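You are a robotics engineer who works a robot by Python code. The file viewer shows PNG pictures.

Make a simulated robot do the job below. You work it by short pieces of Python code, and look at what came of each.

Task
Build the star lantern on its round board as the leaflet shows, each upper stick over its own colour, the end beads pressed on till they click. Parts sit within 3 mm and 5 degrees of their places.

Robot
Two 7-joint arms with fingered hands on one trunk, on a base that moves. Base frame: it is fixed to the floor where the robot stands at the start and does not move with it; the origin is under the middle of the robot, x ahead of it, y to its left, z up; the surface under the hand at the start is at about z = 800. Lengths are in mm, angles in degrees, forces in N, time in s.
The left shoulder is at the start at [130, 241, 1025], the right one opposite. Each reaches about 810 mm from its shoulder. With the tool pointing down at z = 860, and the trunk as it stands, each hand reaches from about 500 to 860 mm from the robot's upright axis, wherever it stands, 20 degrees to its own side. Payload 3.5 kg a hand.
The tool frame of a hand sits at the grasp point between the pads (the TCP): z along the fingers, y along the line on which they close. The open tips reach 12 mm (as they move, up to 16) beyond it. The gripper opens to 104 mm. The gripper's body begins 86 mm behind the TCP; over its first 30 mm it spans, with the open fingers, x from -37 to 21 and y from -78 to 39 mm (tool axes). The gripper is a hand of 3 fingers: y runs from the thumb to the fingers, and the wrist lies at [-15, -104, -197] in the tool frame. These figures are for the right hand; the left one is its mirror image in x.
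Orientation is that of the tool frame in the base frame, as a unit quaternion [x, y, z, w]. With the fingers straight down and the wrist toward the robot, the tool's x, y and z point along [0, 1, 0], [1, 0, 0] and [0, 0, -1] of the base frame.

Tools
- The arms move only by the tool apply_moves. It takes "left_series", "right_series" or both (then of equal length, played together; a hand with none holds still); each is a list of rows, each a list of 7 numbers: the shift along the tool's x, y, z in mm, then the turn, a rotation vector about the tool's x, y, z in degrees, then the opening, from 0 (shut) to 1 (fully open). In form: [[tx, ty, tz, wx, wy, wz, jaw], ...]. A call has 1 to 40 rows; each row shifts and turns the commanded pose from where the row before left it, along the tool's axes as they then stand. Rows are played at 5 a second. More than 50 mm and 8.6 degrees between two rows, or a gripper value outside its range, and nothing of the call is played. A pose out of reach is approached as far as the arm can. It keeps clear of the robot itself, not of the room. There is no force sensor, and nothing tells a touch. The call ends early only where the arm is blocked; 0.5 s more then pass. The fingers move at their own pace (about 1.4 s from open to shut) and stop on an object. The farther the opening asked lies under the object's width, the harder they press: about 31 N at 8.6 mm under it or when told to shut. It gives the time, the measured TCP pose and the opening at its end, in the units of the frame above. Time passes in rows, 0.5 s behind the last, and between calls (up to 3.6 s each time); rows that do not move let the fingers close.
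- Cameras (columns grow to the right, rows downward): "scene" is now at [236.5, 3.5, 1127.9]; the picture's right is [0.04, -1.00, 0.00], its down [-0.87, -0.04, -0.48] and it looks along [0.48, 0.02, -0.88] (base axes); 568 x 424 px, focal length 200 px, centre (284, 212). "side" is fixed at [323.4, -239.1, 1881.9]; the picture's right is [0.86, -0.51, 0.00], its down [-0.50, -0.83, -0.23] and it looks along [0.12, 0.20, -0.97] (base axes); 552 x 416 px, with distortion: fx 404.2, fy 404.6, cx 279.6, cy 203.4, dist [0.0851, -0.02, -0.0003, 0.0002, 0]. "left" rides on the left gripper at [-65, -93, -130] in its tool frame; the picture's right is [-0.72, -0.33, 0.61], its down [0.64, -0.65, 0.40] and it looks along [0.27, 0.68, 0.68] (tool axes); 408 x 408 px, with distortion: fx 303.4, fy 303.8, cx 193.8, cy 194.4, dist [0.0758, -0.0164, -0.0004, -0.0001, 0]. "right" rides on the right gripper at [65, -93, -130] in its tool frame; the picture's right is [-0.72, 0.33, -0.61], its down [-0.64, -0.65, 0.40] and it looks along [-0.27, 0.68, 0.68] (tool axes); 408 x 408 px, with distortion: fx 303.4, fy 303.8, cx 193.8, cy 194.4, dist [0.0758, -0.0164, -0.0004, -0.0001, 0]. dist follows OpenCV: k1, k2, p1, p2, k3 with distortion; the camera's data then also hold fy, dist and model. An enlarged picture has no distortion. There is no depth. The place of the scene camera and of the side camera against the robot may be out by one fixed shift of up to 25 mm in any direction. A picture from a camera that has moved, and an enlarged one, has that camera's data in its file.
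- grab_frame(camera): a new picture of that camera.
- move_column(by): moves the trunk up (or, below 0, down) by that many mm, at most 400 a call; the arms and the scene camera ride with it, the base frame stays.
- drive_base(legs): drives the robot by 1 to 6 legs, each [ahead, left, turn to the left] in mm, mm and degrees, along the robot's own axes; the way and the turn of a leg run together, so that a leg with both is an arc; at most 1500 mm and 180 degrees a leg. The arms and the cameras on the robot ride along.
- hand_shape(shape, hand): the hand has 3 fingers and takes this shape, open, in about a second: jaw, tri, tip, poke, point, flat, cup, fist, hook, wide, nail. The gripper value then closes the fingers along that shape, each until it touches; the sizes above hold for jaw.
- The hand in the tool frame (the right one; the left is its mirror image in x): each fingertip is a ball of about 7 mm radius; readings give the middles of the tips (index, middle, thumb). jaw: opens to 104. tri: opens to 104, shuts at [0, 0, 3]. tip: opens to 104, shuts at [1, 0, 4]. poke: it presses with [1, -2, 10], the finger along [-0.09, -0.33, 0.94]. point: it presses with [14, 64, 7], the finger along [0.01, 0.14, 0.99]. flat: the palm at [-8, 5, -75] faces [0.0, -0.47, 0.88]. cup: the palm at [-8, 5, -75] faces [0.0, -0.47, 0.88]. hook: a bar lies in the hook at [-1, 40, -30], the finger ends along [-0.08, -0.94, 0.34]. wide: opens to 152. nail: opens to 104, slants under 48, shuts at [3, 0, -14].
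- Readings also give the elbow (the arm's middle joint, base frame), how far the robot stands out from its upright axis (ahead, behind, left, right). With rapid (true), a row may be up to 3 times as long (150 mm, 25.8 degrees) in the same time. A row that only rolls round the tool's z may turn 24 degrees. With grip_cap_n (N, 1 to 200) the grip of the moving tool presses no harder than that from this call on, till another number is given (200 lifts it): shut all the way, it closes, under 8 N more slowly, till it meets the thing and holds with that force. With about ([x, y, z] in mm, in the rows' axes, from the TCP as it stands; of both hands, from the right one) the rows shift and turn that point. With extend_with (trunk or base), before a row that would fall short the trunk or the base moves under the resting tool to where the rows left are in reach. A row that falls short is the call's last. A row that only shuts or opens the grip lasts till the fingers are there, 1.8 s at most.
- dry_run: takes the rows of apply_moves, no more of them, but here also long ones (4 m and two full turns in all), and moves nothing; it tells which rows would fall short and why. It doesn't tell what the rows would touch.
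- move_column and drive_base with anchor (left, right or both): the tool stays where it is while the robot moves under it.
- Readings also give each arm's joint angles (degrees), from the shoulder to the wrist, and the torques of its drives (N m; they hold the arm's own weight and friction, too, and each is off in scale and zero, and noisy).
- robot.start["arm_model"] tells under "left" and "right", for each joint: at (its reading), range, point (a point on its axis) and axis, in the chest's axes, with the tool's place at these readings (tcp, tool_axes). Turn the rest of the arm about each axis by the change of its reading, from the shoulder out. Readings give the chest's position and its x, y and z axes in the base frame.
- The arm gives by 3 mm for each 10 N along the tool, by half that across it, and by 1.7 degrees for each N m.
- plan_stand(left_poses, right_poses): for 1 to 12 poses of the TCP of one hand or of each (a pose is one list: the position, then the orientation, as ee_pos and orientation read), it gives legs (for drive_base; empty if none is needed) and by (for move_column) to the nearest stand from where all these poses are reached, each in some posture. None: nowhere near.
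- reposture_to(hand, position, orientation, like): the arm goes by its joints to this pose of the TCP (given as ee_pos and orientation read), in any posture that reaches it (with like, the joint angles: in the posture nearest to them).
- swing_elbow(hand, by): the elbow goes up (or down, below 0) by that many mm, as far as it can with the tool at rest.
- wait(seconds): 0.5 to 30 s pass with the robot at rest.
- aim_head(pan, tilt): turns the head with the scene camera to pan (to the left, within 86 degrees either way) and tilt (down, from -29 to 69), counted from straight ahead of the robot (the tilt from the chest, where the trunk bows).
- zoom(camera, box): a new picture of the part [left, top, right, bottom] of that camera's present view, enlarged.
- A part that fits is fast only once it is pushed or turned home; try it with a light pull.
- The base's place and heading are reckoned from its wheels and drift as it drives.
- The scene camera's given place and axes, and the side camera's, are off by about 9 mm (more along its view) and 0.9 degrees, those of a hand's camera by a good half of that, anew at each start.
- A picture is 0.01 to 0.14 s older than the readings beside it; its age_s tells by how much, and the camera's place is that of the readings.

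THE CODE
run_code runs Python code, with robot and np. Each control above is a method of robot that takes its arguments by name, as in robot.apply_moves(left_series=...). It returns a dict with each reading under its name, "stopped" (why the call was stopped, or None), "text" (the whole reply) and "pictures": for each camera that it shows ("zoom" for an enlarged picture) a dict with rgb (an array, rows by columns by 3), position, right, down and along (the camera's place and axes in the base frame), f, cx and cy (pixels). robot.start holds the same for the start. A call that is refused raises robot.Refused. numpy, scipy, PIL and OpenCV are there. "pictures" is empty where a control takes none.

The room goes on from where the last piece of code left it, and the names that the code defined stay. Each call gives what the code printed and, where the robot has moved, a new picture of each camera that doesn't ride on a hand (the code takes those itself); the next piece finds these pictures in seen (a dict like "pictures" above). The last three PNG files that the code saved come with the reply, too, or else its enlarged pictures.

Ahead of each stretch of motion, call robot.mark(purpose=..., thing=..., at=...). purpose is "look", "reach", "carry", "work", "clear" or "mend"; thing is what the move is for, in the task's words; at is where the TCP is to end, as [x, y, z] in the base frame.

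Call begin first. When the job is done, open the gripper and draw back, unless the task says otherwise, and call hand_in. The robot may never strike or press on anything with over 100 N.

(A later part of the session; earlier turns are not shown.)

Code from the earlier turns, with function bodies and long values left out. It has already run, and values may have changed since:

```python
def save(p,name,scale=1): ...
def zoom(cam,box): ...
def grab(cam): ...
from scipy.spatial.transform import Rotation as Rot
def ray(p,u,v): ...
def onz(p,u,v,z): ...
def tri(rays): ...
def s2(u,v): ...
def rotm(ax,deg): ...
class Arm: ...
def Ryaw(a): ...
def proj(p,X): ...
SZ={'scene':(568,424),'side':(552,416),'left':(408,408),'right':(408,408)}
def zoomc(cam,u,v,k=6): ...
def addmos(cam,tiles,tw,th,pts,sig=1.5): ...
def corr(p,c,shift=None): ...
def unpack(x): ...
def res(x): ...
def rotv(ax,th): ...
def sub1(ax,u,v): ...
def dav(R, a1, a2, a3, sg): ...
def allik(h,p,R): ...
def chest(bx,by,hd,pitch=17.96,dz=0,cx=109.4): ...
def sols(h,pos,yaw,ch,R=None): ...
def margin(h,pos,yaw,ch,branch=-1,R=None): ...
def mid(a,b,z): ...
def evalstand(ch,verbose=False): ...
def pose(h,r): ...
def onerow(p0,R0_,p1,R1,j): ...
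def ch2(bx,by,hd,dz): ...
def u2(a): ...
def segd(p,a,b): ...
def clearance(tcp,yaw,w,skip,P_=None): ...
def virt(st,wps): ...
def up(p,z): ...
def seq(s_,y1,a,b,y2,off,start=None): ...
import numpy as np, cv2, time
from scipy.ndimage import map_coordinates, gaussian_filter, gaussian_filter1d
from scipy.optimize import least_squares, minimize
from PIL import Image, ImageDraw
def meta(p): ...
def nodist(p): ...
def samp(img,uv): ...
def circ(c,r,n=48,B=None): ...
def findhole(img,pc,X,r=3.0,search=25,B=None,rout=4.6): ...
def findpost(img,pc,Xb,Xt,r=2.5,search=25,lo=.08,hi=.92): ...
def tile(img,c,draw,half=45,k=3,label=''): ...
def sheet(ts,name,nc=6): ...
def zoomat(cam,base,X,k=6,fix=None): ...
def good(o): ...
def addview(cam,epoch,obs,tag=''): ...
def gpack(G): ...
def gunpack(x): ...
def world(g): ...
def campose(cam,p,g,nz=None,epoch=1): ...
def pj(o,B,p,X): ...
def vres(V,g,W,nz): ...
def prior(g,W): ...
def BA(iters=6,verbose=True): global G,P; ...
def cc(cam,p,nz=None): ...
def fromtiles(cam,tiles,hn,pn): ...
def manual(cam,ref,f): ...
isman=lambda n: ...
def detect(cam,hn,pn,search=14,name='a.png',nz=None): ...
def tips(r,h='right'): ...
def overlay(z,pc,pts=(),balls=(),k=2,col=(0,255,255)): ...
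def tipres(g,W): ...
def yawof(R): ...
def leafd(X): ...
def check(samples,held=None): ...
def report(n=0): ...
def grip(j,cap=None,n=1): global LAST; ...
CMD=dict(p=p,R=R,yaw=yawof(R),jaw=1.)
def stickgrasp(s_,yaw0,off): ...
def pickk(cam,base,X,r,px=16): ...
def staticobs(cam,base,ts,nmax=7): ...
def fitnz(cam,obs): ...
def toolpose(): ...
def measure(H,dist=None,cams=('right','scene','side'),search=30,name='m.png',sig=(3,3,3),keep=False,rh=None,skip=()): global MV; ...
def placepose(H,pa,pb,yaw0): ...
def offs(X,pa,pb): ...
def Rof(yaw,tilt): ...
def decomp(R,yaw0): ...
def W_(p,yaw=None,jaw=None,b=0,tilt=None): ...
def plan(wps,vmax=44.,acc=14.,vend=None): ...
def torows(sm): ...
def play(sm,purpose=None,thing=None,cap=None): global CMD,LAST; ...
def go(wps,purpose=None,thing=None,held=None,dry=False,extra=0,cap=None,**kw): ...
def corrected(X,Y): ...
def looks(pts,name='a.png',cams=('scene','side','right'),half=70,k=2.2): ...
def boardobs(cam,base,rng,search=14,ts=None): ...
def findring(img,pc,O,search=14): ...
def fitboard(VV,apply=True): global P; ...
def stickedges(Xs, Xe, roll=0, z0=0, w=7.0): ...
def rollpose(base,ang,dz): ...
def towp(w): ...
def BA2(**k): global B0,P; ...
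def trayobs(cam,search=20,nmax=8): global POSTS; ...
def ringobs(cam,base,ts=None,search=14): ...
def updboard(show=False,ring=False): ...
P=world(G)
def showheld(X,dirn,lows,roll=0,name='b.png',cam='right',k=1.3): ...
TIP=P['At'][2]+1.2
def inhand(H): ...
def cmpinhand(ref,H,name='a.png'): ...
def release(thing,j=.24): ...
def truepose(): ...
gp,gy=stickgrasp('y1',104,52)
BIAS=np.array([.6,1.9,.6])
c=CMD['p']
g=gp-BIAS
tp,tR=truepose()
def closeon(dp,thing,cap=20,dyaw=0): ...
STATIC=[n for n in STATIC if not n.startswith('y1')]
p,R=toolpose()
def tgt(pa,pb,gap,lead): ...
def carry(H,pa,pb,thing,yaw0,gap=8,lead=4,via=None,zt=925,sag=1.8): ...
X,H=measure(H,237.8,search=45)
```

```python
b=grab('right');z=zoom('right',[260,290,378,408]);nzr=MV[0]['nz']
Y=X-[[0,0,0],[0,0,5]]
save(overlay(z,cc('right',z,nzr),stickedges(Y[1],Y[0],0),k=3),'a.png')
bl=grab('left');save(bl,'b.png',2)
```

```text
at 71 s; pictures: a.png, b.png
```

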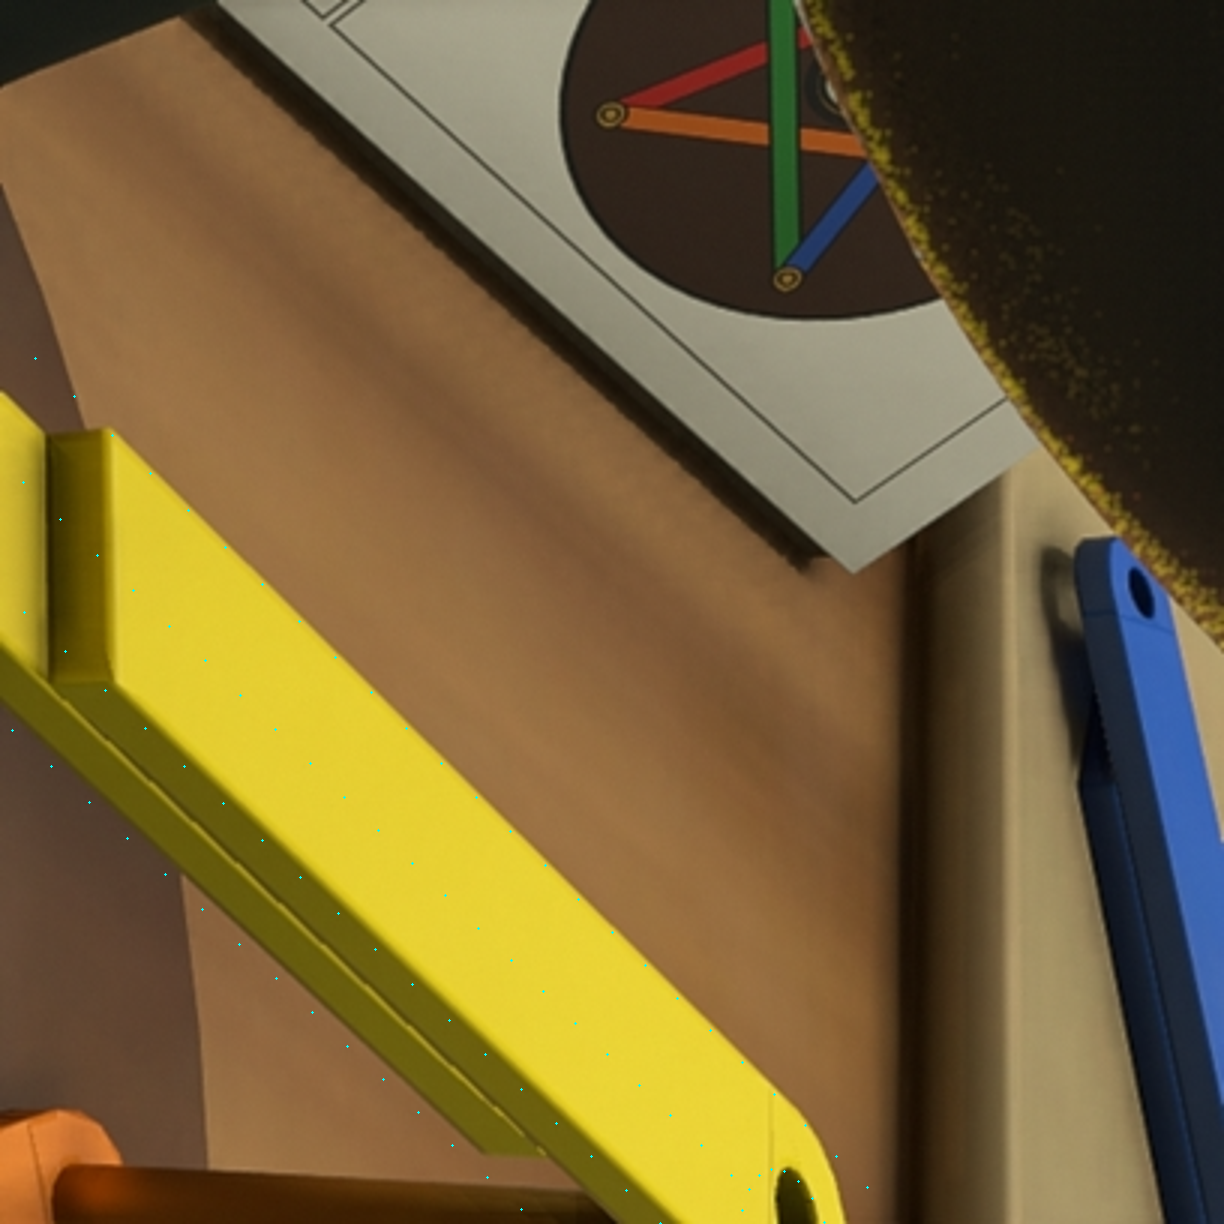

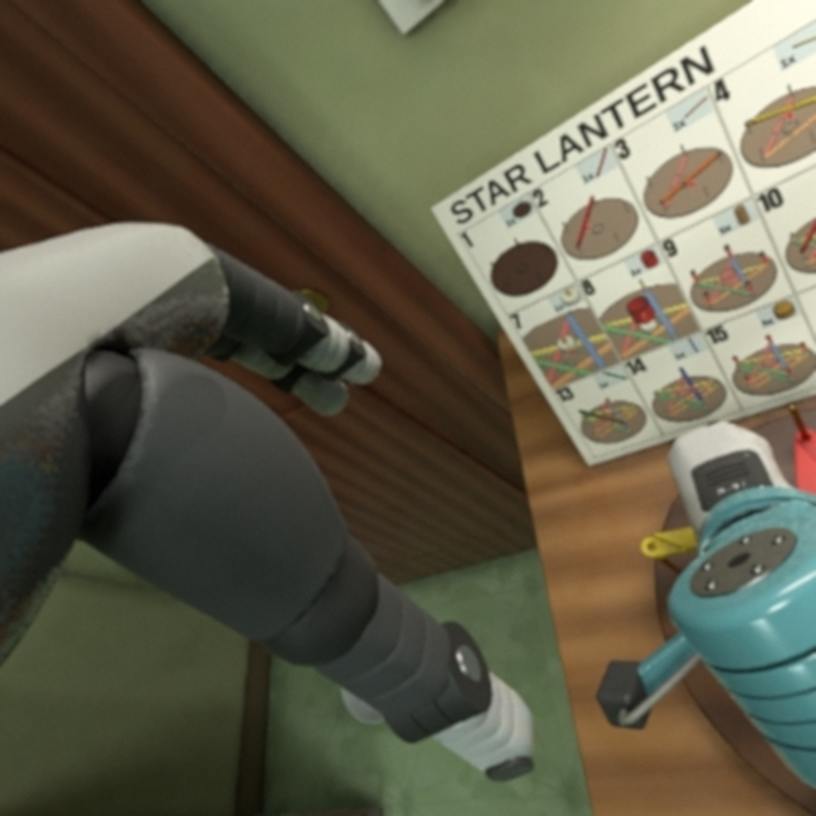

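```python
src6='''
def findhole(img,pc,X,r=3.0,search=25,B=None):
    im=gaussian_filter(img.astype(float),(.7,.7,0));Hh,Ww=img.shape[:2]
    ins=lambda q,m=1.5:(q[...,0]>m)&(q[...,0]<Ww-m)&(q[...,1]>m)&(q[...,1]<Hh-m)
    c0=proj(pc,X)[0];E=(proj(pc,circ(X,r,48,B))-c0)
    g=np.arange(-search,search+.1,1.5);Gd=np.stack(np.meshgrid(g,g),-1).reshape(-1,2)
    Es=E[::2];po=c0+Gd[:,None]+Es*1.35;pi_=c0+Gd[:,None]+Es*.65;ok=ins(po)&ins(pi_);n=ok.sum(1)
    o=samp(im,po);i=samp(im,pi_);o[~ok]=np.nan;i[~ok]=np.nan;use=n>=9
    if not use.any(): return dict(uv=c0,s=1.,med=9,inl=0,sc=0,E=E,d=np.zeros(2))
    o,i,Gd,n=o[use],i[use],Gd[use],n[use];lo=o.sum(-1);li=i.sum(-1)
    d=np.sort(np.linalg.norm(o-i,axis=-1)/(np.linalg.norm(o,axis=-1)+20),1);k=(n*2//3);d[np.arange(24)[None]>=k[:,None]]=np.nan
    sc=np.nanmean(d,1)+0.5*np.nanmean((lo-li)/(lo+30),1)-np.nanstd(o,1).sum(-1)/(np.nanmean(o,1).sum(-1)+30)-.1*(1-n/24)
    c=c0+Gd[np.argmax(sc)];s=1.;t=np.linspace(.55,1.45,46)
    for it in range(3):
        val=ins(c+E*s*1.3)&ins(c+E*s*.7)
        if val.sum()<14: return dict(uv=c,s=1.,med=9,inl=0,sc=0,E=E,d=c-c0)
        pr=samp(im,c+E[:,None]*s*t[None,:,None])
        ref=pr[:,-8:].mean(1,keepdims=True);dd=np.linalg.norm(pr-ref,axis=-1)
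        gr=-np.gradient(gaussian_filter1d(dd,1.,axis=1),axis=1);gr[:,:5]=0;gr[:,-6:]=0
        k=np.argmax(gr,1);w=gr[np.arange(48),k]
        tt=np.array([(t[j-3:j+4]*np.clip(gr[n,j-3:j+4],0,None)**2).sum()/max(1e-9,(np.clip(gr[n,j-3:j+4],0,None)**2).sum()) if j>=3 else 1 for n,j in enumerate(k)])
        pts=c+E*s*tt[:,None]
        T=np.roll(E,-1,0)-np.roll(E,1,0);N=np.c_[T[:,1],-T[:,0]];N/=np.linalg.norm(N,axis=1)[:,None]
        ww=np.clip(w/max(1e-6,np.median(w[val])),0,1.)
        f=lambda x:np.r_[(ww*((pts-x[:2]-E*x[2])*N).sum(1))[val],(x[2]-1)*(0 if val.all() else 40)]
        x=least_squares(f,[c[0],c[1],s],loss='cauchy',f_scale=.4).x;c=x[:2];s=float(np.clip(x[2],.6,1.5))
    e=np.abs(f(x))[:-1];return dict(uv=c,s=s,med=float(np.median(e)),inl=float((e<.7).mean()),sc=float(sc.max()),E=E*s,d=c-c0)
def zoomat(cam,base,X,k=6,fix=None):
    q=(fix or cc)(cam,nodist(base));d=(np.array(X)-q['position'])@q['along']
    if d<30:return None
    u,v=proj(q,X)[0];W,H=SZ[cam]
    if not(-5<u<W+5 and -5<v<H+5):return None
    return zoomc(cam,u,v,k)
def getroll(X,lows,s0=30,s1=52,show=None):
    """roll about the direction near->far hole, degrees (world); hand camera"""
    b=grab('right');nz=MV[0]['nz'];Y=X-np.array([[0,0,0 if l else 5] for l in lows])
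    a=(Y[1]-Y[0])/np.linalg.norm(Y[1]-Y[0]);l=np.cross([0,0,1.],a);l/=np.linalg.norm(l);u=np.cross(a,l)
    m=Y[0]+a*(s0+s1)/2;z=zoomat('right',b,m,k=3.5 if s0<100 else 4);pc=cc('right',z,nz)
    if (pc['position']-m)@l<0: sg=-1
    else: sg=1
    im=gaussian_filter(np.log(z['rgb']+12.),(1,1,0));gx=np.gradient(im,axis=1);gy=np.gradient(im,axis=0);t=np.linspace(s0,s1,25)[:,None]
    def lines(roll,dl):
        Rr=rotm(a,roll);return [proj(pc,Y[0]+t*a+dl*l+Rr@(sl*sg*7*l+su*5*u)) for sl,su in ((-1,1),(1,1),(1,-1))]
    def sc(x):
        s=0
        for q in lines(*x):
            d=q[-1]-q[0];n=np.array([-d[1],d[0]])/np.linalg.norm(d);s+=np.sqrt(np.linalg.norm((samp(gx,q)*n[0]+samp(gy,q)*n[1]),axis=1)).mean()
        return s
    best=max(((sc((r_,d_)),r_,d_) for r_ in np.arange(-20,20.1,1) for d_ in np.arange(-2.5,2.6,.2)))
    o=minimize(lambda x:-sc(x),best[1:],method='Nelder-Mead')
    if show:
        im2=Image.fromarray(z['rgb']).resize((816,816),Image.BICUBIC);dr=ImageDraw.Draw(im2)
        for q in np.vstack(lines(*o.x))*2: dr.ellipse([q[0]-1,q[1]-1,q[0]+1,q[1]+1],fill=(0,255,255))
        im2.save(show)
    print('roll %.1f lateral %.2f'%tuple(o.x),'axis',a.round(2));return o.x[0],a
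'''
exec(src6)
X,H=measure(H,237.8,search=30,cams=('right','scene','left'));e=offs(X,'D','C')
rl,ax=getroll(X,(1,0),30,50,'a.png');rl2,ax=getroll(X,(1,0),165,205,'b.png')
```

```text
right ['D', 'b1f', 'h0'] max 0.7 [ 0.   -0.03  0.33  0.08  0.03 -0.06]
  scene ['A', 'B', 'C', 'D', 'E', 'b2f', 'b1n', 's4', 's3', 's1', 'o1n', 'g1n', 'h0', 'h1'] max 1.3 [ 0.07 -0.03 -0.06  0.01  0.03  0.01]
  left ['A', 'D', 'h0'] max 0.7 [-0.15  0.29 -0.03 -0.04 -0.05  0.02]
  world [[409.43, 342.11, 902.88], [451.55, 108.42, 889.52]] sd [[0.25, 0.17, 0.61], [1.88, 0.51, 2.04]] 
  tool [[65.96, 3.69, 4.37], [-171.12, -12.03, 14.75]]
hole - post tip [[3.08, -0.71, 22.67], [-1.99, -1.38, 9.32]]
roll -1.6 lateral 0.22 axis [ 0.2 -1.  -0.1]
roll -0.3 lateral 0.68 axis [ 0.2 -1.  -0.1]
at 71 s; pictures: m.png, a.png, b.png
```

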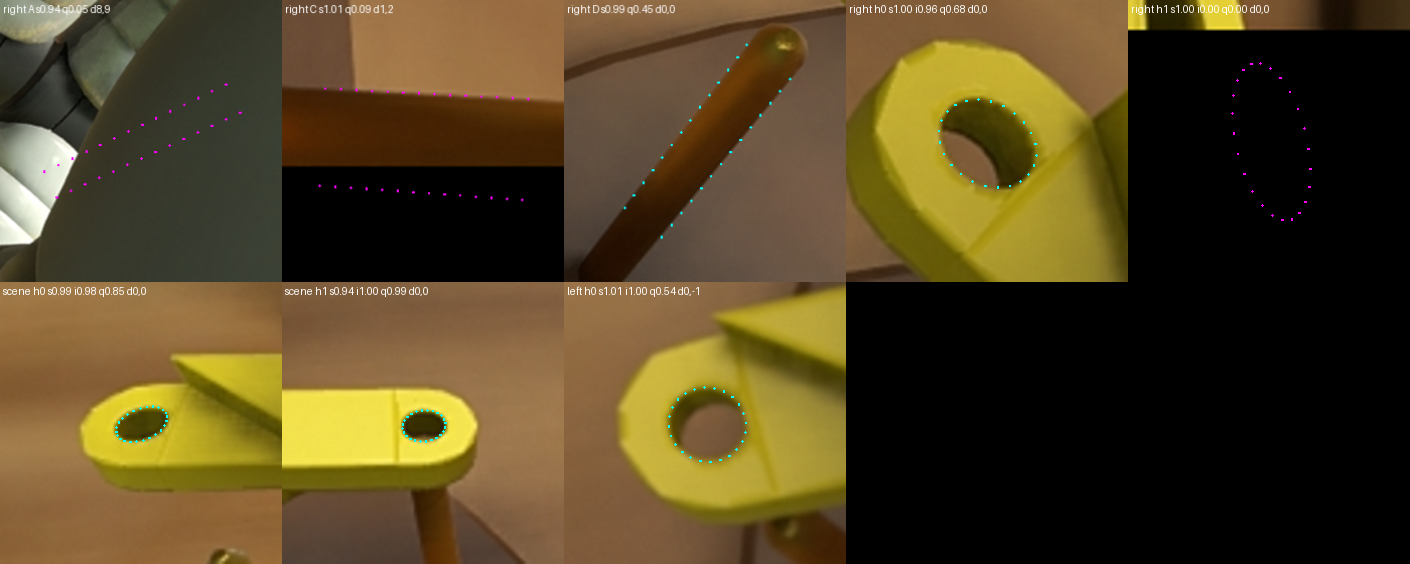

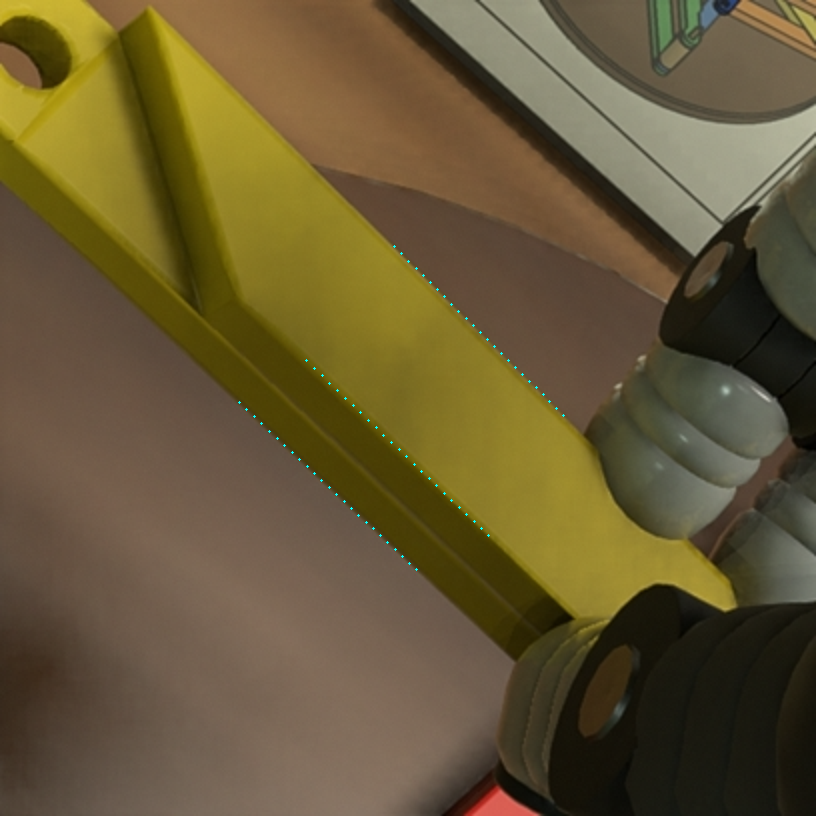

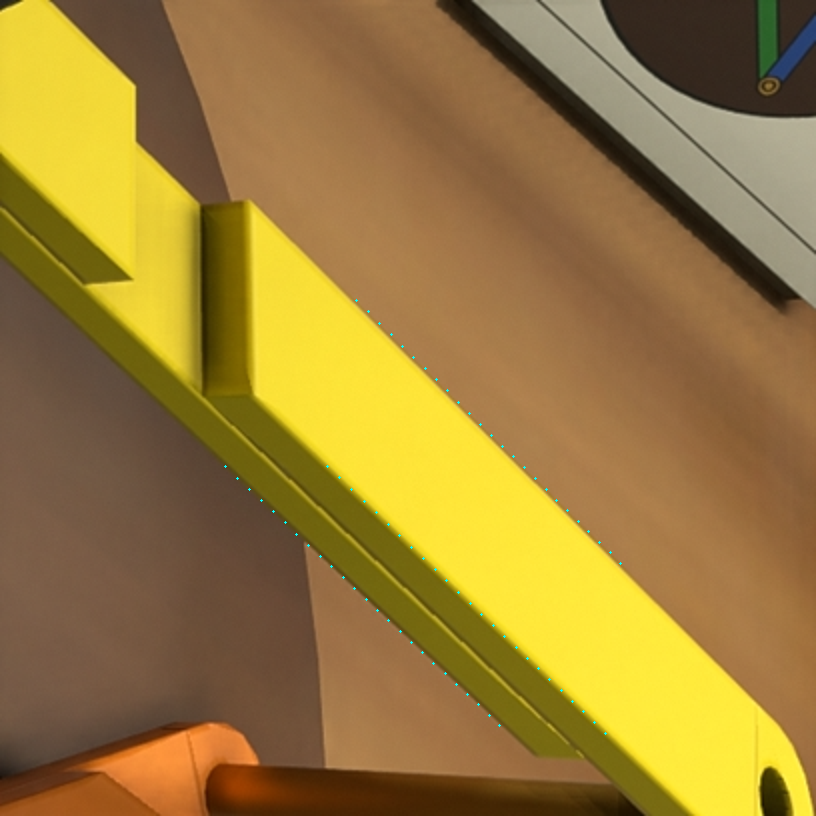

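```python
def zoomat(cam,base,X,k=6,fix=None):
    fx=fix or cc;q=fx(cam,meta(base));d=(np.array(X)-q['position'])@q['along']
    if d<30:return None
    u,v=proj(nodist(q),X)[0];W,H=SZ[cam]
    if not(-8<u<W+8 and -8<v<H+8):return None
    u,v=proj(q,X)[0];best=None
    for kk in [k]+([x for x in (4,3,2.2,1.6) if x<k] if cam in('left','right') else []):
        z=zoomc(cam,u,v,kk);a,b=proj(fx(cam,z),X)[0];h,w=z['rgb'].shape[:2];m=min(a,b,w-a,h-b)/kk
        if best is None or m>best[0]+1.5: best=(m,z)
        if m>6: break
    return best[1]
X,H=measure(H,237.8,search=20,cams=('right','scene','left'));e=offs(X,'D','C')
```

```text
right ['D', 'b1f', 'h0'] max 0.3 [ 0.14  0.01  0.1   0.05  0.04 -0.06]
  scene ['A', 'B', 'C', 'D', 'E', 'b2f', 'b1n', 's4', 's3', 's1', 'o1n', 'g1n', 'h0', 'h1'] max 1.4 [ 0.07  0.01 -0.09  0.    0.03  0.01]
  left ['A', 'D', 'h0'] max 0.9 [-0.16  0.16 -0.16 -0.03 -0.05  0.04]
  world [[409.42, 342.12, 902.84], [452.17, 108.59, 888.82]] sd [[0.25, 0.17, 0.62], [1.89, 0.52, 2.05]] 
  tool [[65.97, 3.53, 4.16], [-171.12, -11.5, 15.31]]
hole - post tip [[3.06, -0.71, 22.63], [-1.36, -1.22, 8.62]]
at 71 s; pictures: m.png
```

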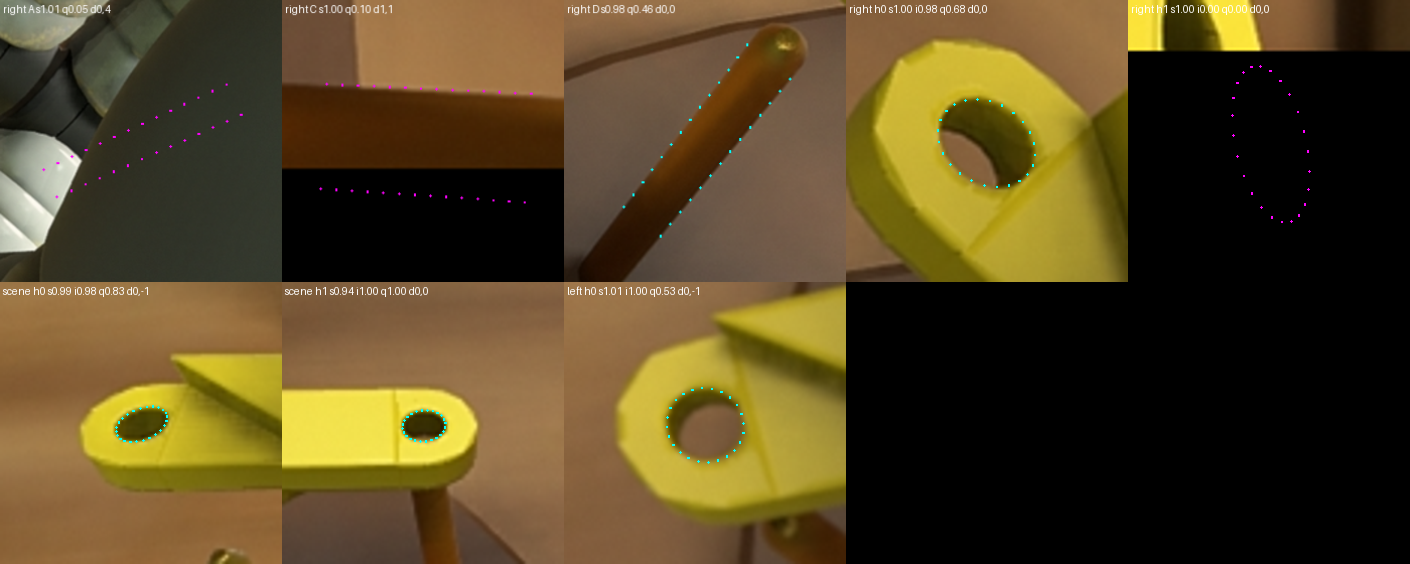

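```python
H2=H.copy();H2[1]+=[0,4,4]
X,H=measure(H2,237.8,search=45,cams=('right','scene','left'));e=offs(X,'D','C')
rl2,ax=getroll(X,(1,0),165,205,'b.png')
```

```text
right ['D', 'b1f', 'h0'] max 0.8 [ 0.05 -0.02  0.27  0.08  0.03 -0.06]
  scene ['A', 'B', 'C', 'D', 'E', 'b2f', 'b1n', 's4', 's3', 's1', 'o1n', 'g1n', 'h0', 'h1'] max 1.2 [ 0.06 -0.12 -0.06  0.02  0.03  0.01]
  left ['A', 'D', 'h0'] max 1.2 [-0.19  0.14 -0.07 -0.02 -0.05  0.02]
  world [[409.42, 342.14, 902.88], [456.0, 109.65, 884.7]] sd [[0.25, 0.17, 0.62], [1.99, 0.59, 2.16]] 
  tool [[65.99, 3.64, 4.32], [-171.07, -7.47, 19.54]]
hole - post tip [[3.06, -0.69, 22.68], [2.47, -0.15, 4.5]]
roll -0.7 lateral -0.37 axis [ 0.2 -1.  -0.1]
at 71 s; pictures: m.png, b.png
```

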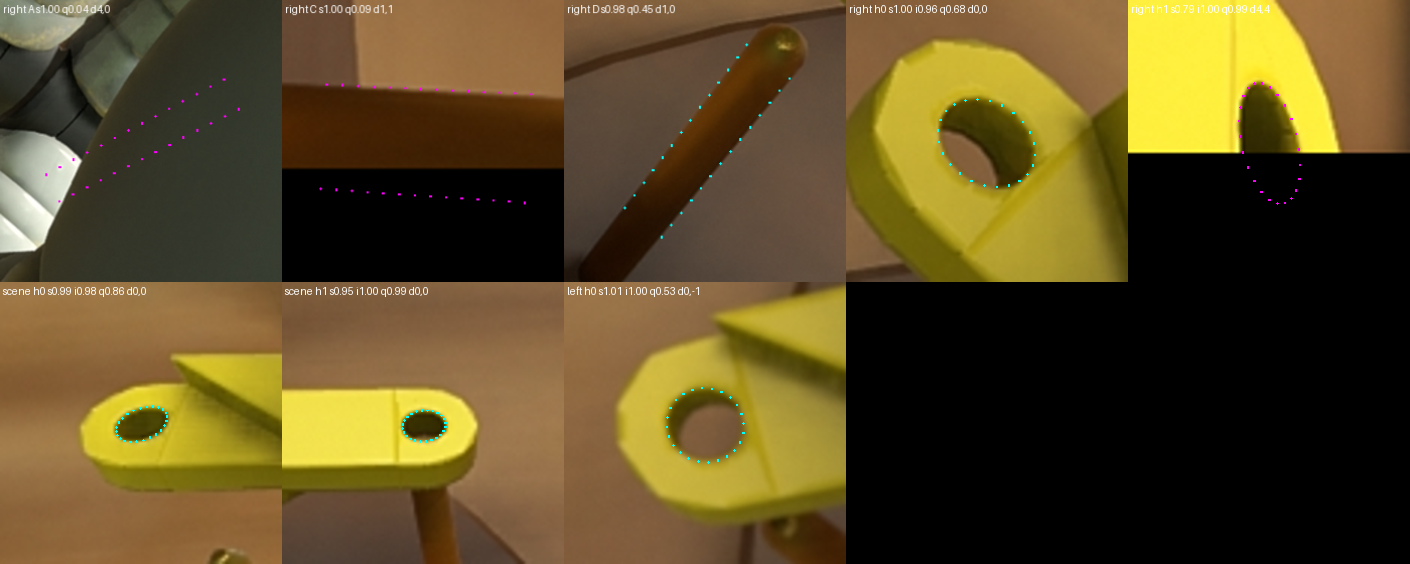

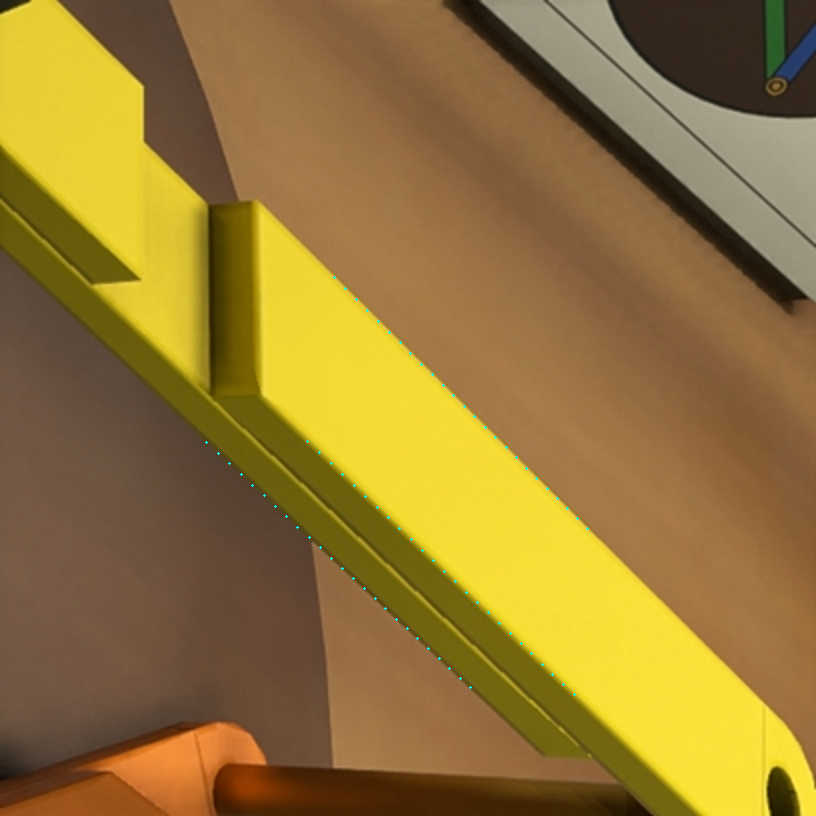

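```python
Xn=np.array([X[0],P['Ct']+[2.1,-.2,5.]])
Y=np.array([P['Dt']+[0,0,20],P['Ct']+[0,.3,5.]]);p2,y2,t2=corrected(Xn,Y)
Y=np.array([P['Dt']+[0,-.3,10.5],P['Ct']+[0,-.3,-1.]]);p3,y3,t3=corrected(Xn,Y);print(p3-CMD['p'],y3,t3)
r=go([W_(p2,y2,tilt=t2),W_(p3,y3,tilt=t3)],'carry','yellow stick',acc=3,vmax=4)
looks([P['Dt']+[0,0,6],P['Ct']-[0,0,2]],cams=('scene','left','right'),half=50,k=4)
p,R=toolpose();X1,H1=measure([(P['Dt']+[0,0,10.5]-p)@R],None,search=30,cams=('right','scene','left'));print(X1[0]-P['Dt'])
```

```text
[ -2.8   0.4 -10.5] 14.217284153505773 [-1.1 -0.2]
rows 5 t 72.5 stopped None | cmd [417.59 276.97 893.15] 14.22 meas-cmd [2.31 1.63 1.55] [ 0.32 -0.04 -0.09] w 6.3 
  tips [[4.4, 10.6, 2.9], [-11.4, 10.8, 5.3], [0.1, -12.0, 3.4]] q [99.5, -0.3, -94.7, 84.6, 52.8, -94.4, 102.8] chest [37.6, -10.2, 1131.5]
  right ['D', 'h0'] max 0.6 [-0.68  0.56 -0.34  0.07  0.02  0.01]
  scene ['A', 'B', 'C', 'D', 'E', 'b2f', 'b1n', 's4', 's3', 's1', 'o1n', 'g1n', 'h0'] max 2.5 [-0.06 -0.14 -0.09  0.01  0.02  0.02]
  left ['A', 'h0'] max 0.2 [-0.04  0.01  0.17  0.01  0.   -0.03]
  world [[406.51, 342.63, 890.25]] sd [[0.34, 0.19, 0.64]] 
  tool [[64.69, 3.18, 3.27]]
[ 0.2 -0.2 10. ]
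at 73 s; pictures: scene, side, a.png, m.png
```

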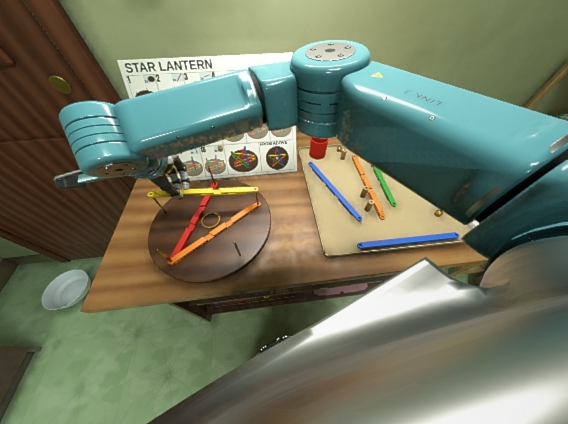

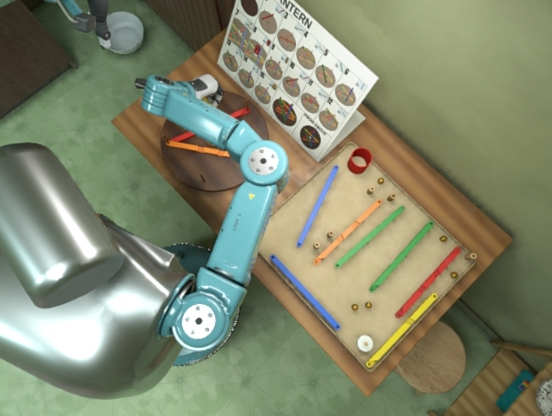

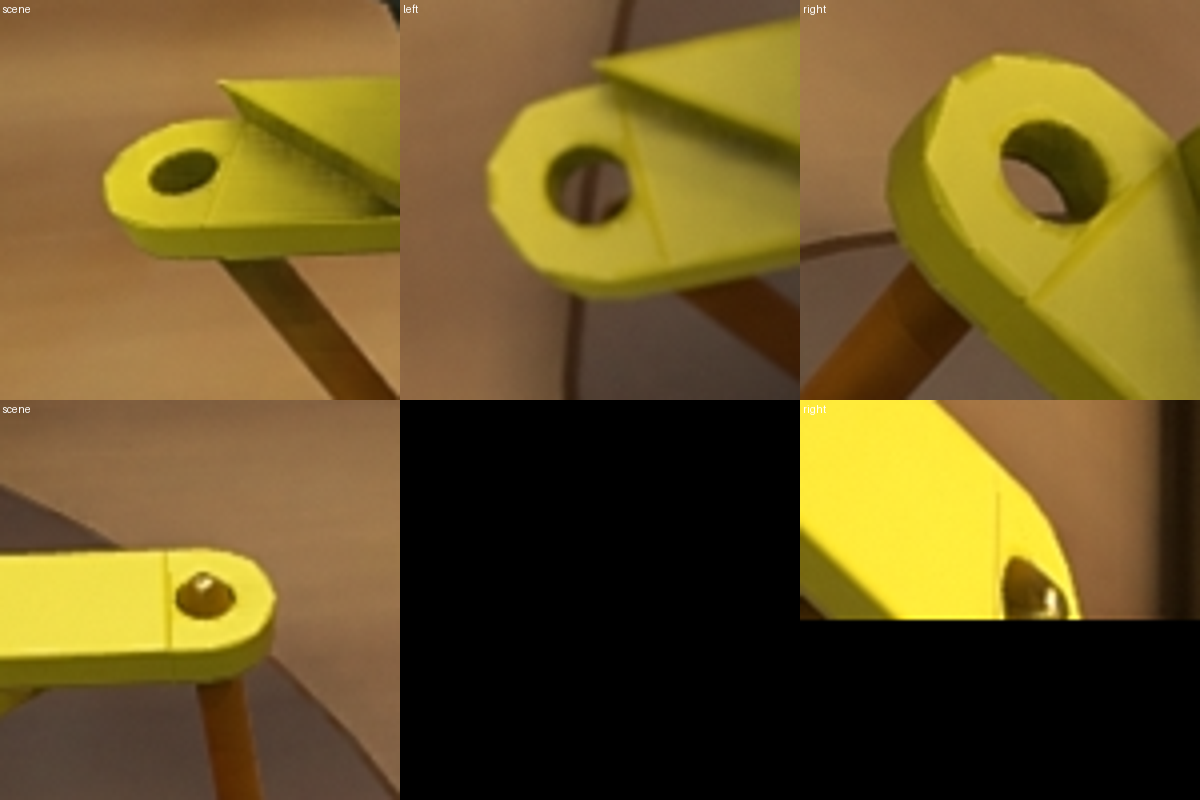

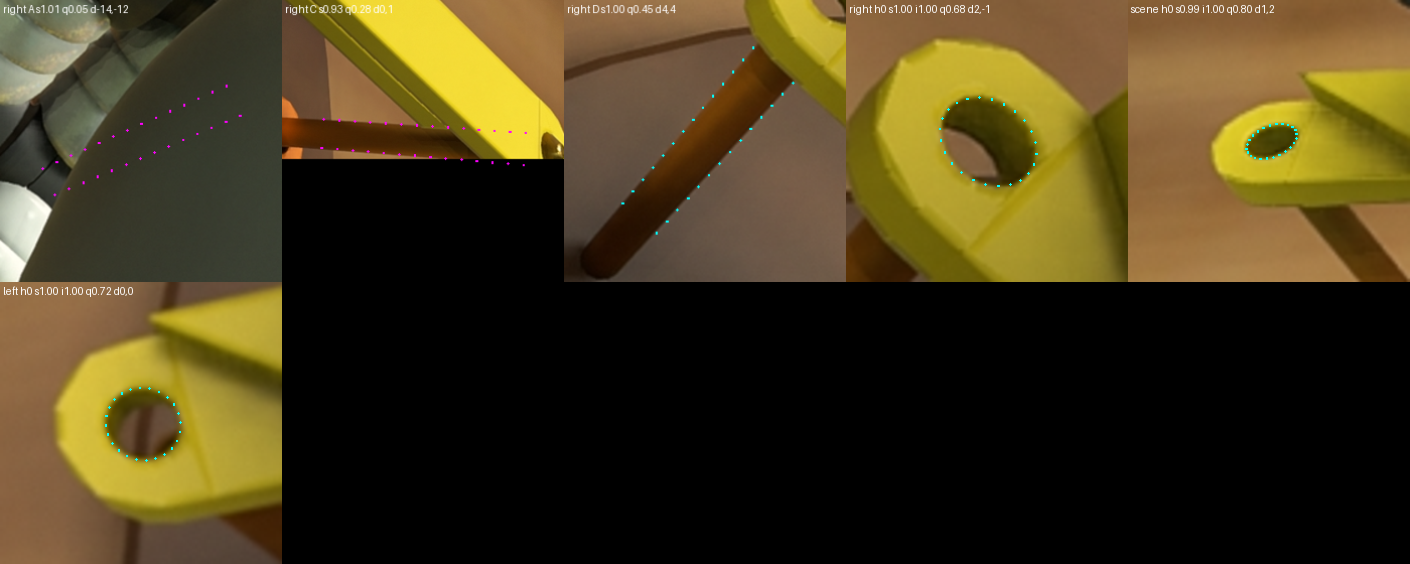

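```python
Xn=np.array([X1[0],P['Ct']+[0,.3,-2.]])
Y=np.array([P['Dt']+[0,-.4,-8],P['Ct']+[0,-.2,-11.]]);p3,y3,t3=corrected(Xn,Y);print(p3-CMD['p'],y3,t3)
r=go([W_(p3,y3,tilt=t3)],'carry','yellow stick',acc=3,vmax=4)
looks([P['Dt']-[0,0,8],P['Ct']-[0,0,10]],cams=('scene','left','right'),half=50,k=4)
```

```text
[ -0.2  -0.  -15.6] 14.239899761369315 [-3.2 -0.7]
rows 6 t 74.2 stopped None | cmd [417.42 276.97 877.59] 14.24 meas-cmd [0.98 0.43 1.01] [ 0.22 -0.05 -0.02] w 7.8 
  tips [[4.4, 10.6, 2.9], [-11.6, 9.7, 4.4], [1.3, -12.5, 3.3]] q [96.1, -1.9, -94.1, 81.8, 49.9, -95.8, 100.4] chest [37.3, -11.1, 1133.4]
at 74 s; pictures: scene, side, a.png
```

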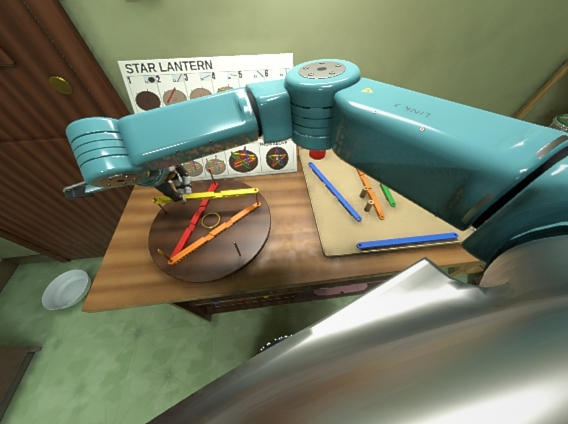

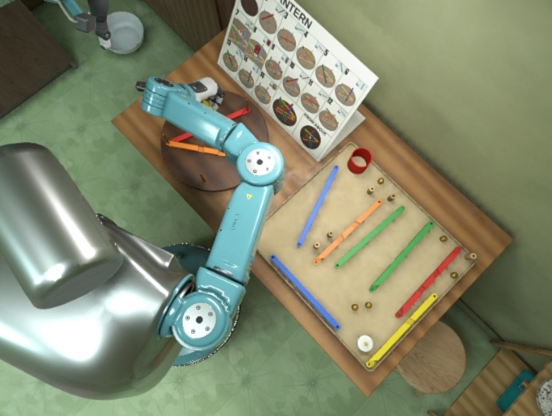

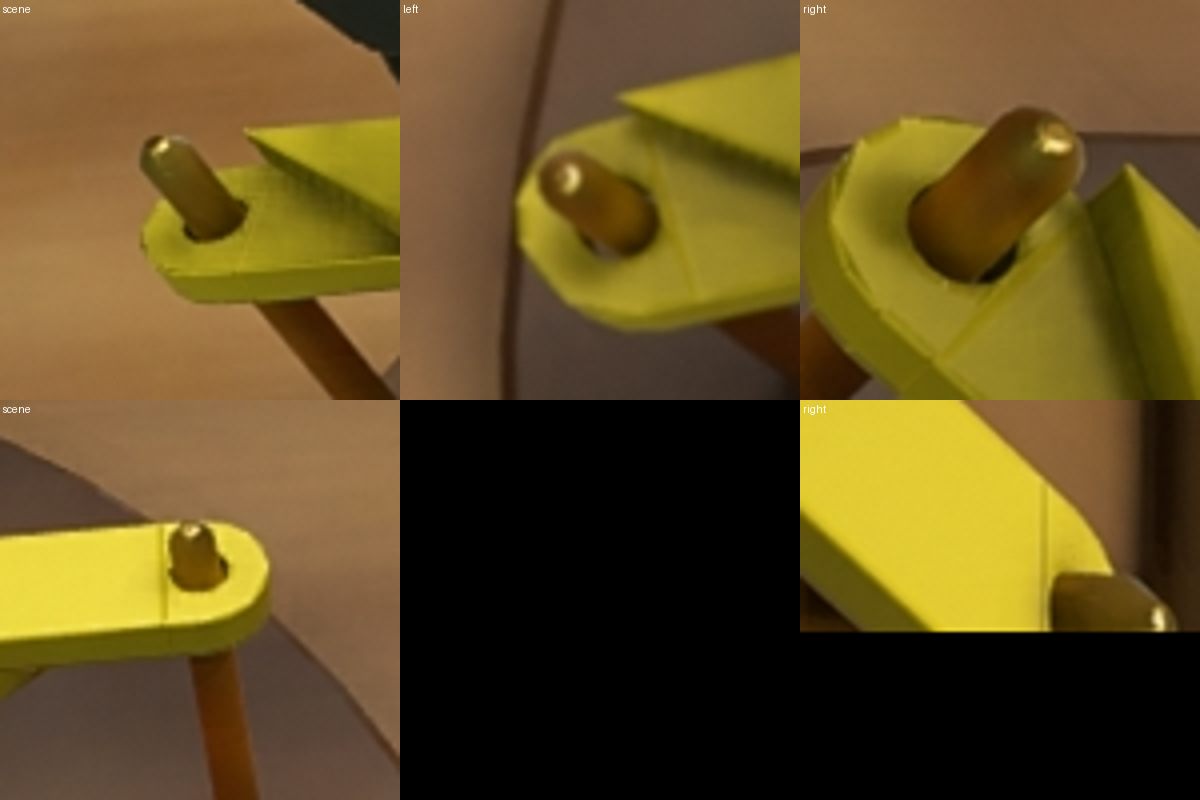

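```python
def lower(pa,pb,dz,thing,push=.7,pitch=0,z=None):
    d=(P[pb+'b']-P[pa+'b'])/237.76;c=CMD['p']+d*push;t=CMD['tilt']+np.cross([0,0,1.],d)[:2]*pitch
    e=c+[0,0,-dz] if z is None else up(c,z)
    w=[W_(c+[0,0,-3],tilt=t,b=2),W_(e,tilt=t)] if push or pitch else [W_(e)]
    return go(w,'carry',thing,acc=3,vmax=6)
lower('D','C',17,'yellow stick',.8,1.2)
looks([P['Dt']-[0,0,26],P['Ct']-[0,0,26]],cams=('scene','left','right'),half=60,k=3.5)
```

```text
rows 6 t 75.5 stopped None | cmd [417.58 276.19 860.59] 14.24 meas-cmd [1.52 2.21 1.91] [-0.22 -0.28 -0.02] w 7.5 
  tips [[4.4, 10.6, 2.9], [-11.6, 9.7, 4.4], [1.3, -12.5, 3.3]] q [94.3, -1.5, -95.1, 81.9, 48.0, -94.2, 101.5] chest [37.2, -11.1, 1133.4]
at 76 s; pictures: scene, side, a.png
```

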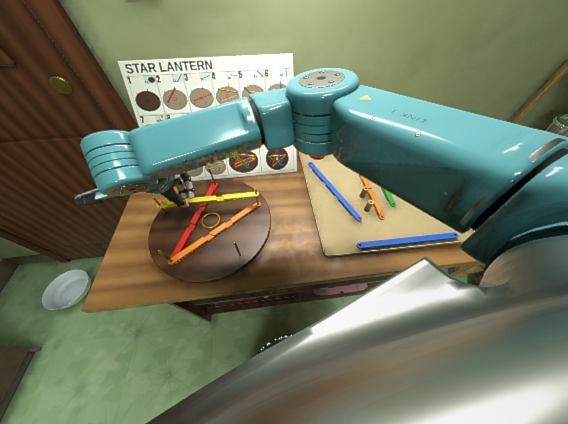

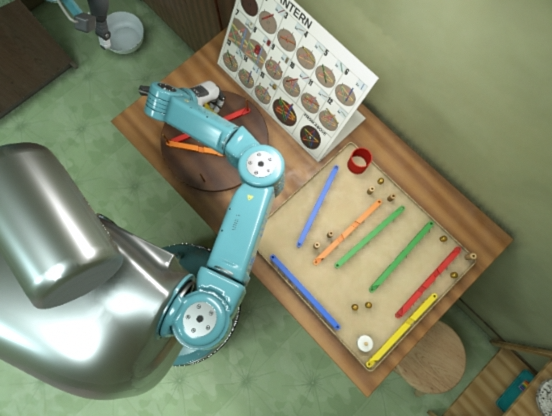

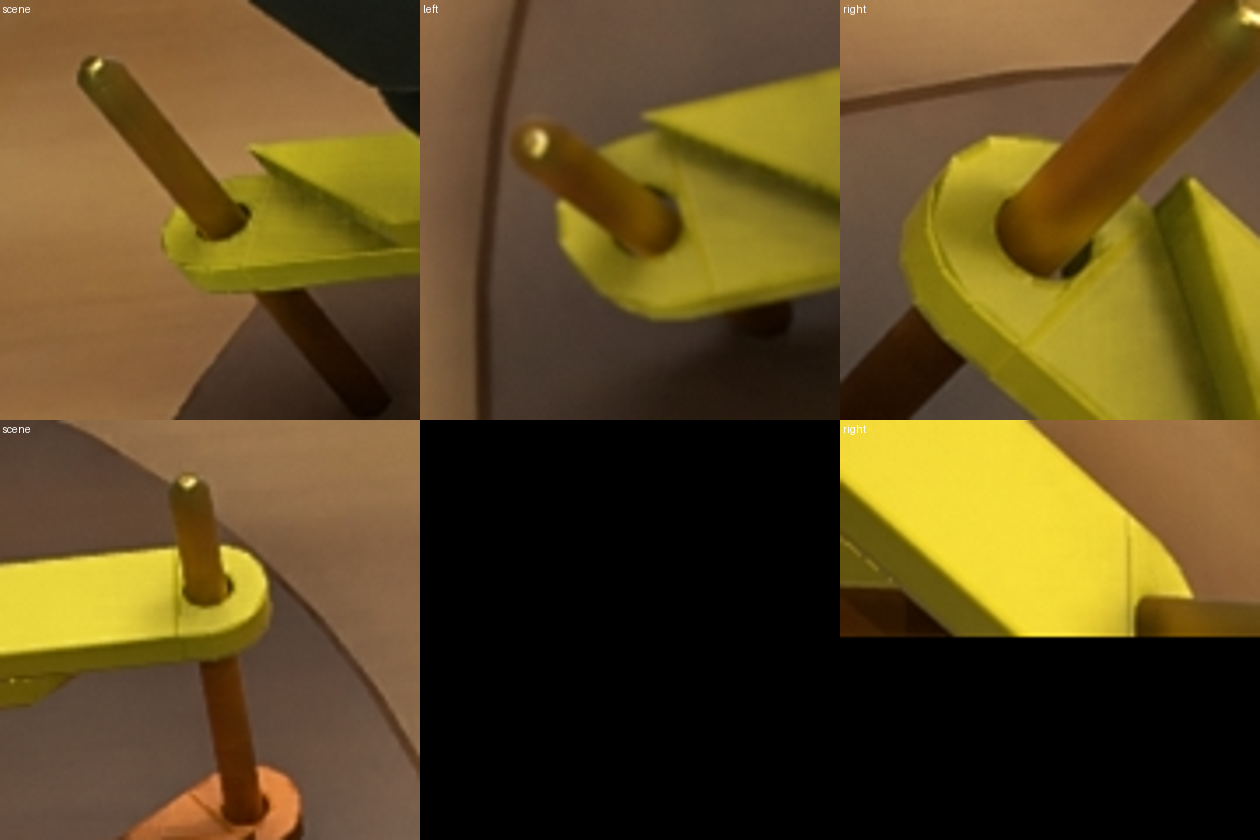

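```python
c=CMD['p']
r=go([W_(c+[-.8,-.1,-2],b=2),W_(c+[-.8,-.1,-15])],'carry','yellow stick',acc=3,vmax=6)
looks([P['Dt']-[0,0,42],P['Ct']-[0,0,40]],cams=('scene','left','right'),half=60,k=3.5)
```

```text
rows 5 t 76.8 stopped None | cmd [416.78 276.09 845.59] 14.24 meas-cmd [2.32 2.51 1.01] [-0.06 -0.26 -0.02] w 7.5 
  tips [[4.4, 10.6, 2.9], [-11.6, 9.7, 4.4], [1.3, -12.5, 3.3]] q [92.6, -1.7, -96.1, 81.1, 46.5, -93.0, 102.0] chest [37.3, -11.2, 1133.4]
at 77 s; pictures: scene, side, a.png
```

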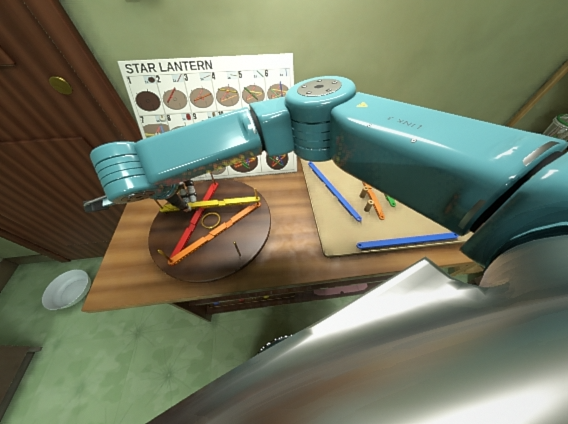

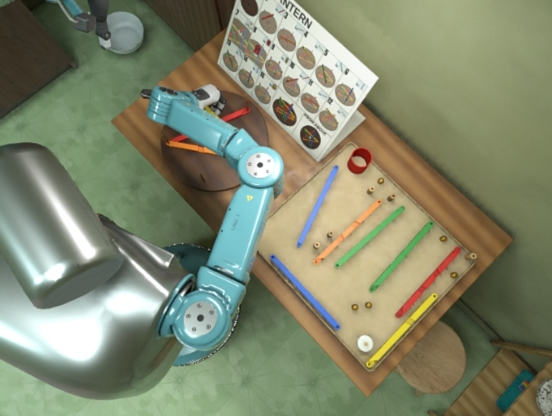

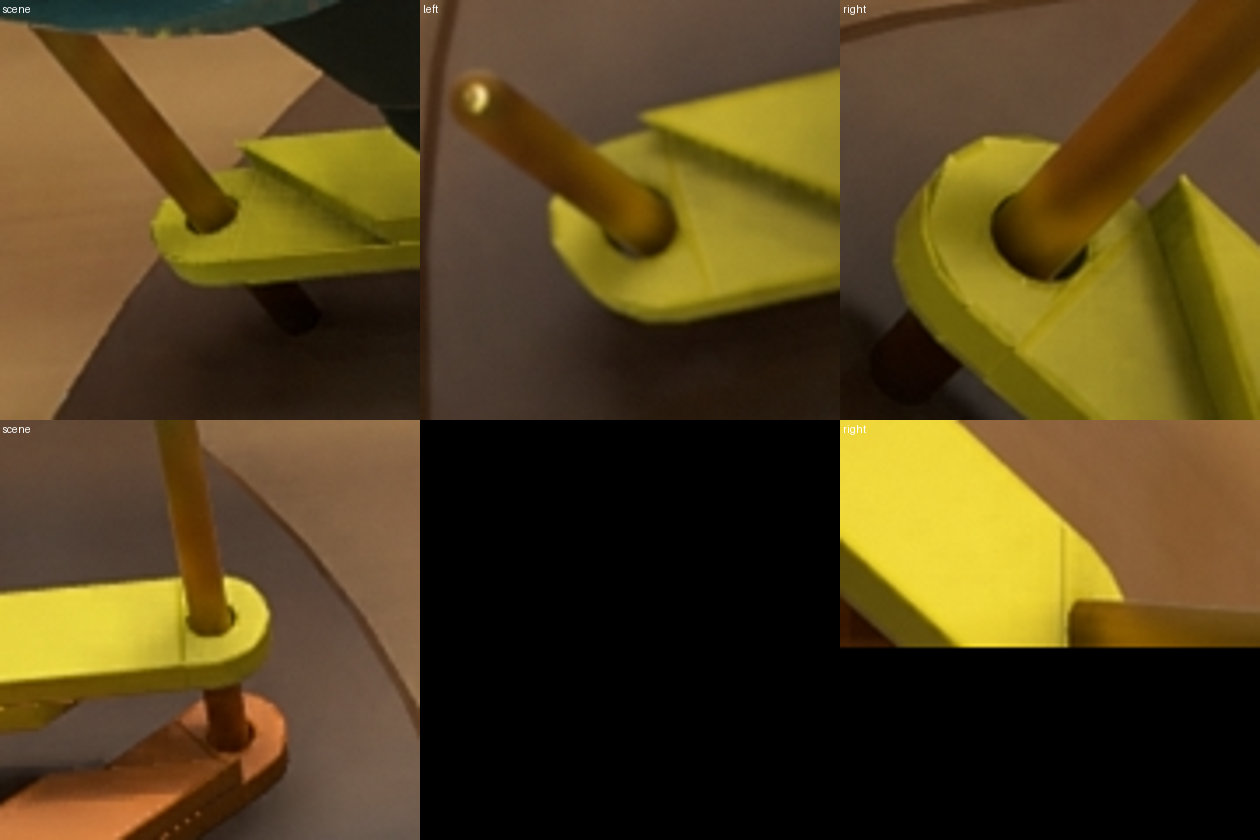

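```python
r=lower('D','C',0,'yellow stick',0,0,z=830.3)
release('yellow stick',.22)
def cross(a,b,c,d):
    A=np.array([(P[b+'b']-P[a+'b'])[:2],-(P[d+'b']-P[c+'b'])[:2]]).T;t=np.linalg.solve(A,(P[c+'b']-P[a+'b'])[:2]);return P[a+'b']+t[0]*(P[b+'b']-P[a+'b'])
looks([P['Db']+[0,0,6],cross('A','B','C','D')+[0,0,8],P['Cb']+[0,0,8]],cams=('scene','left','right'),half=60,k=3.2)
```

```text
rows 5 t 78.1 stopped None | cmd [416.78 276.09 830.3 ] 14.24 meas-cmd [2.02 2.81 1.1 ] [-0.13 -0.35 -0.18] w 7.5 
  tips [[4.4, 10.6, 2.9], [-11.8, 10.8, 4.6], [1.3, -12.5, 3.3]] q [91.0, -2.0, -97.0, 80.2, 45.1, -92.0, 102.5] chest [37.4, -11.1, 1133.4]
rows 1 t 79.4 stopped None | cmd [416.78 276.09 830.3 ] 14.24 meas-cmd [1.42 1.41 1.4 ] [-0.15 -0.19 -0.18] w 21.7 
  tips [[5.8, 18.1, 4.5], [-10.9, 19.3, 4.4], [0.4, -18.7, 2.7]] q [91.0, -2.0, -97.0, 80.2, 45.2, -91.9, 102.5] chest [37.2, -11.2, 1133.4]
at 79 s; pictures: scene, side, a.png
```

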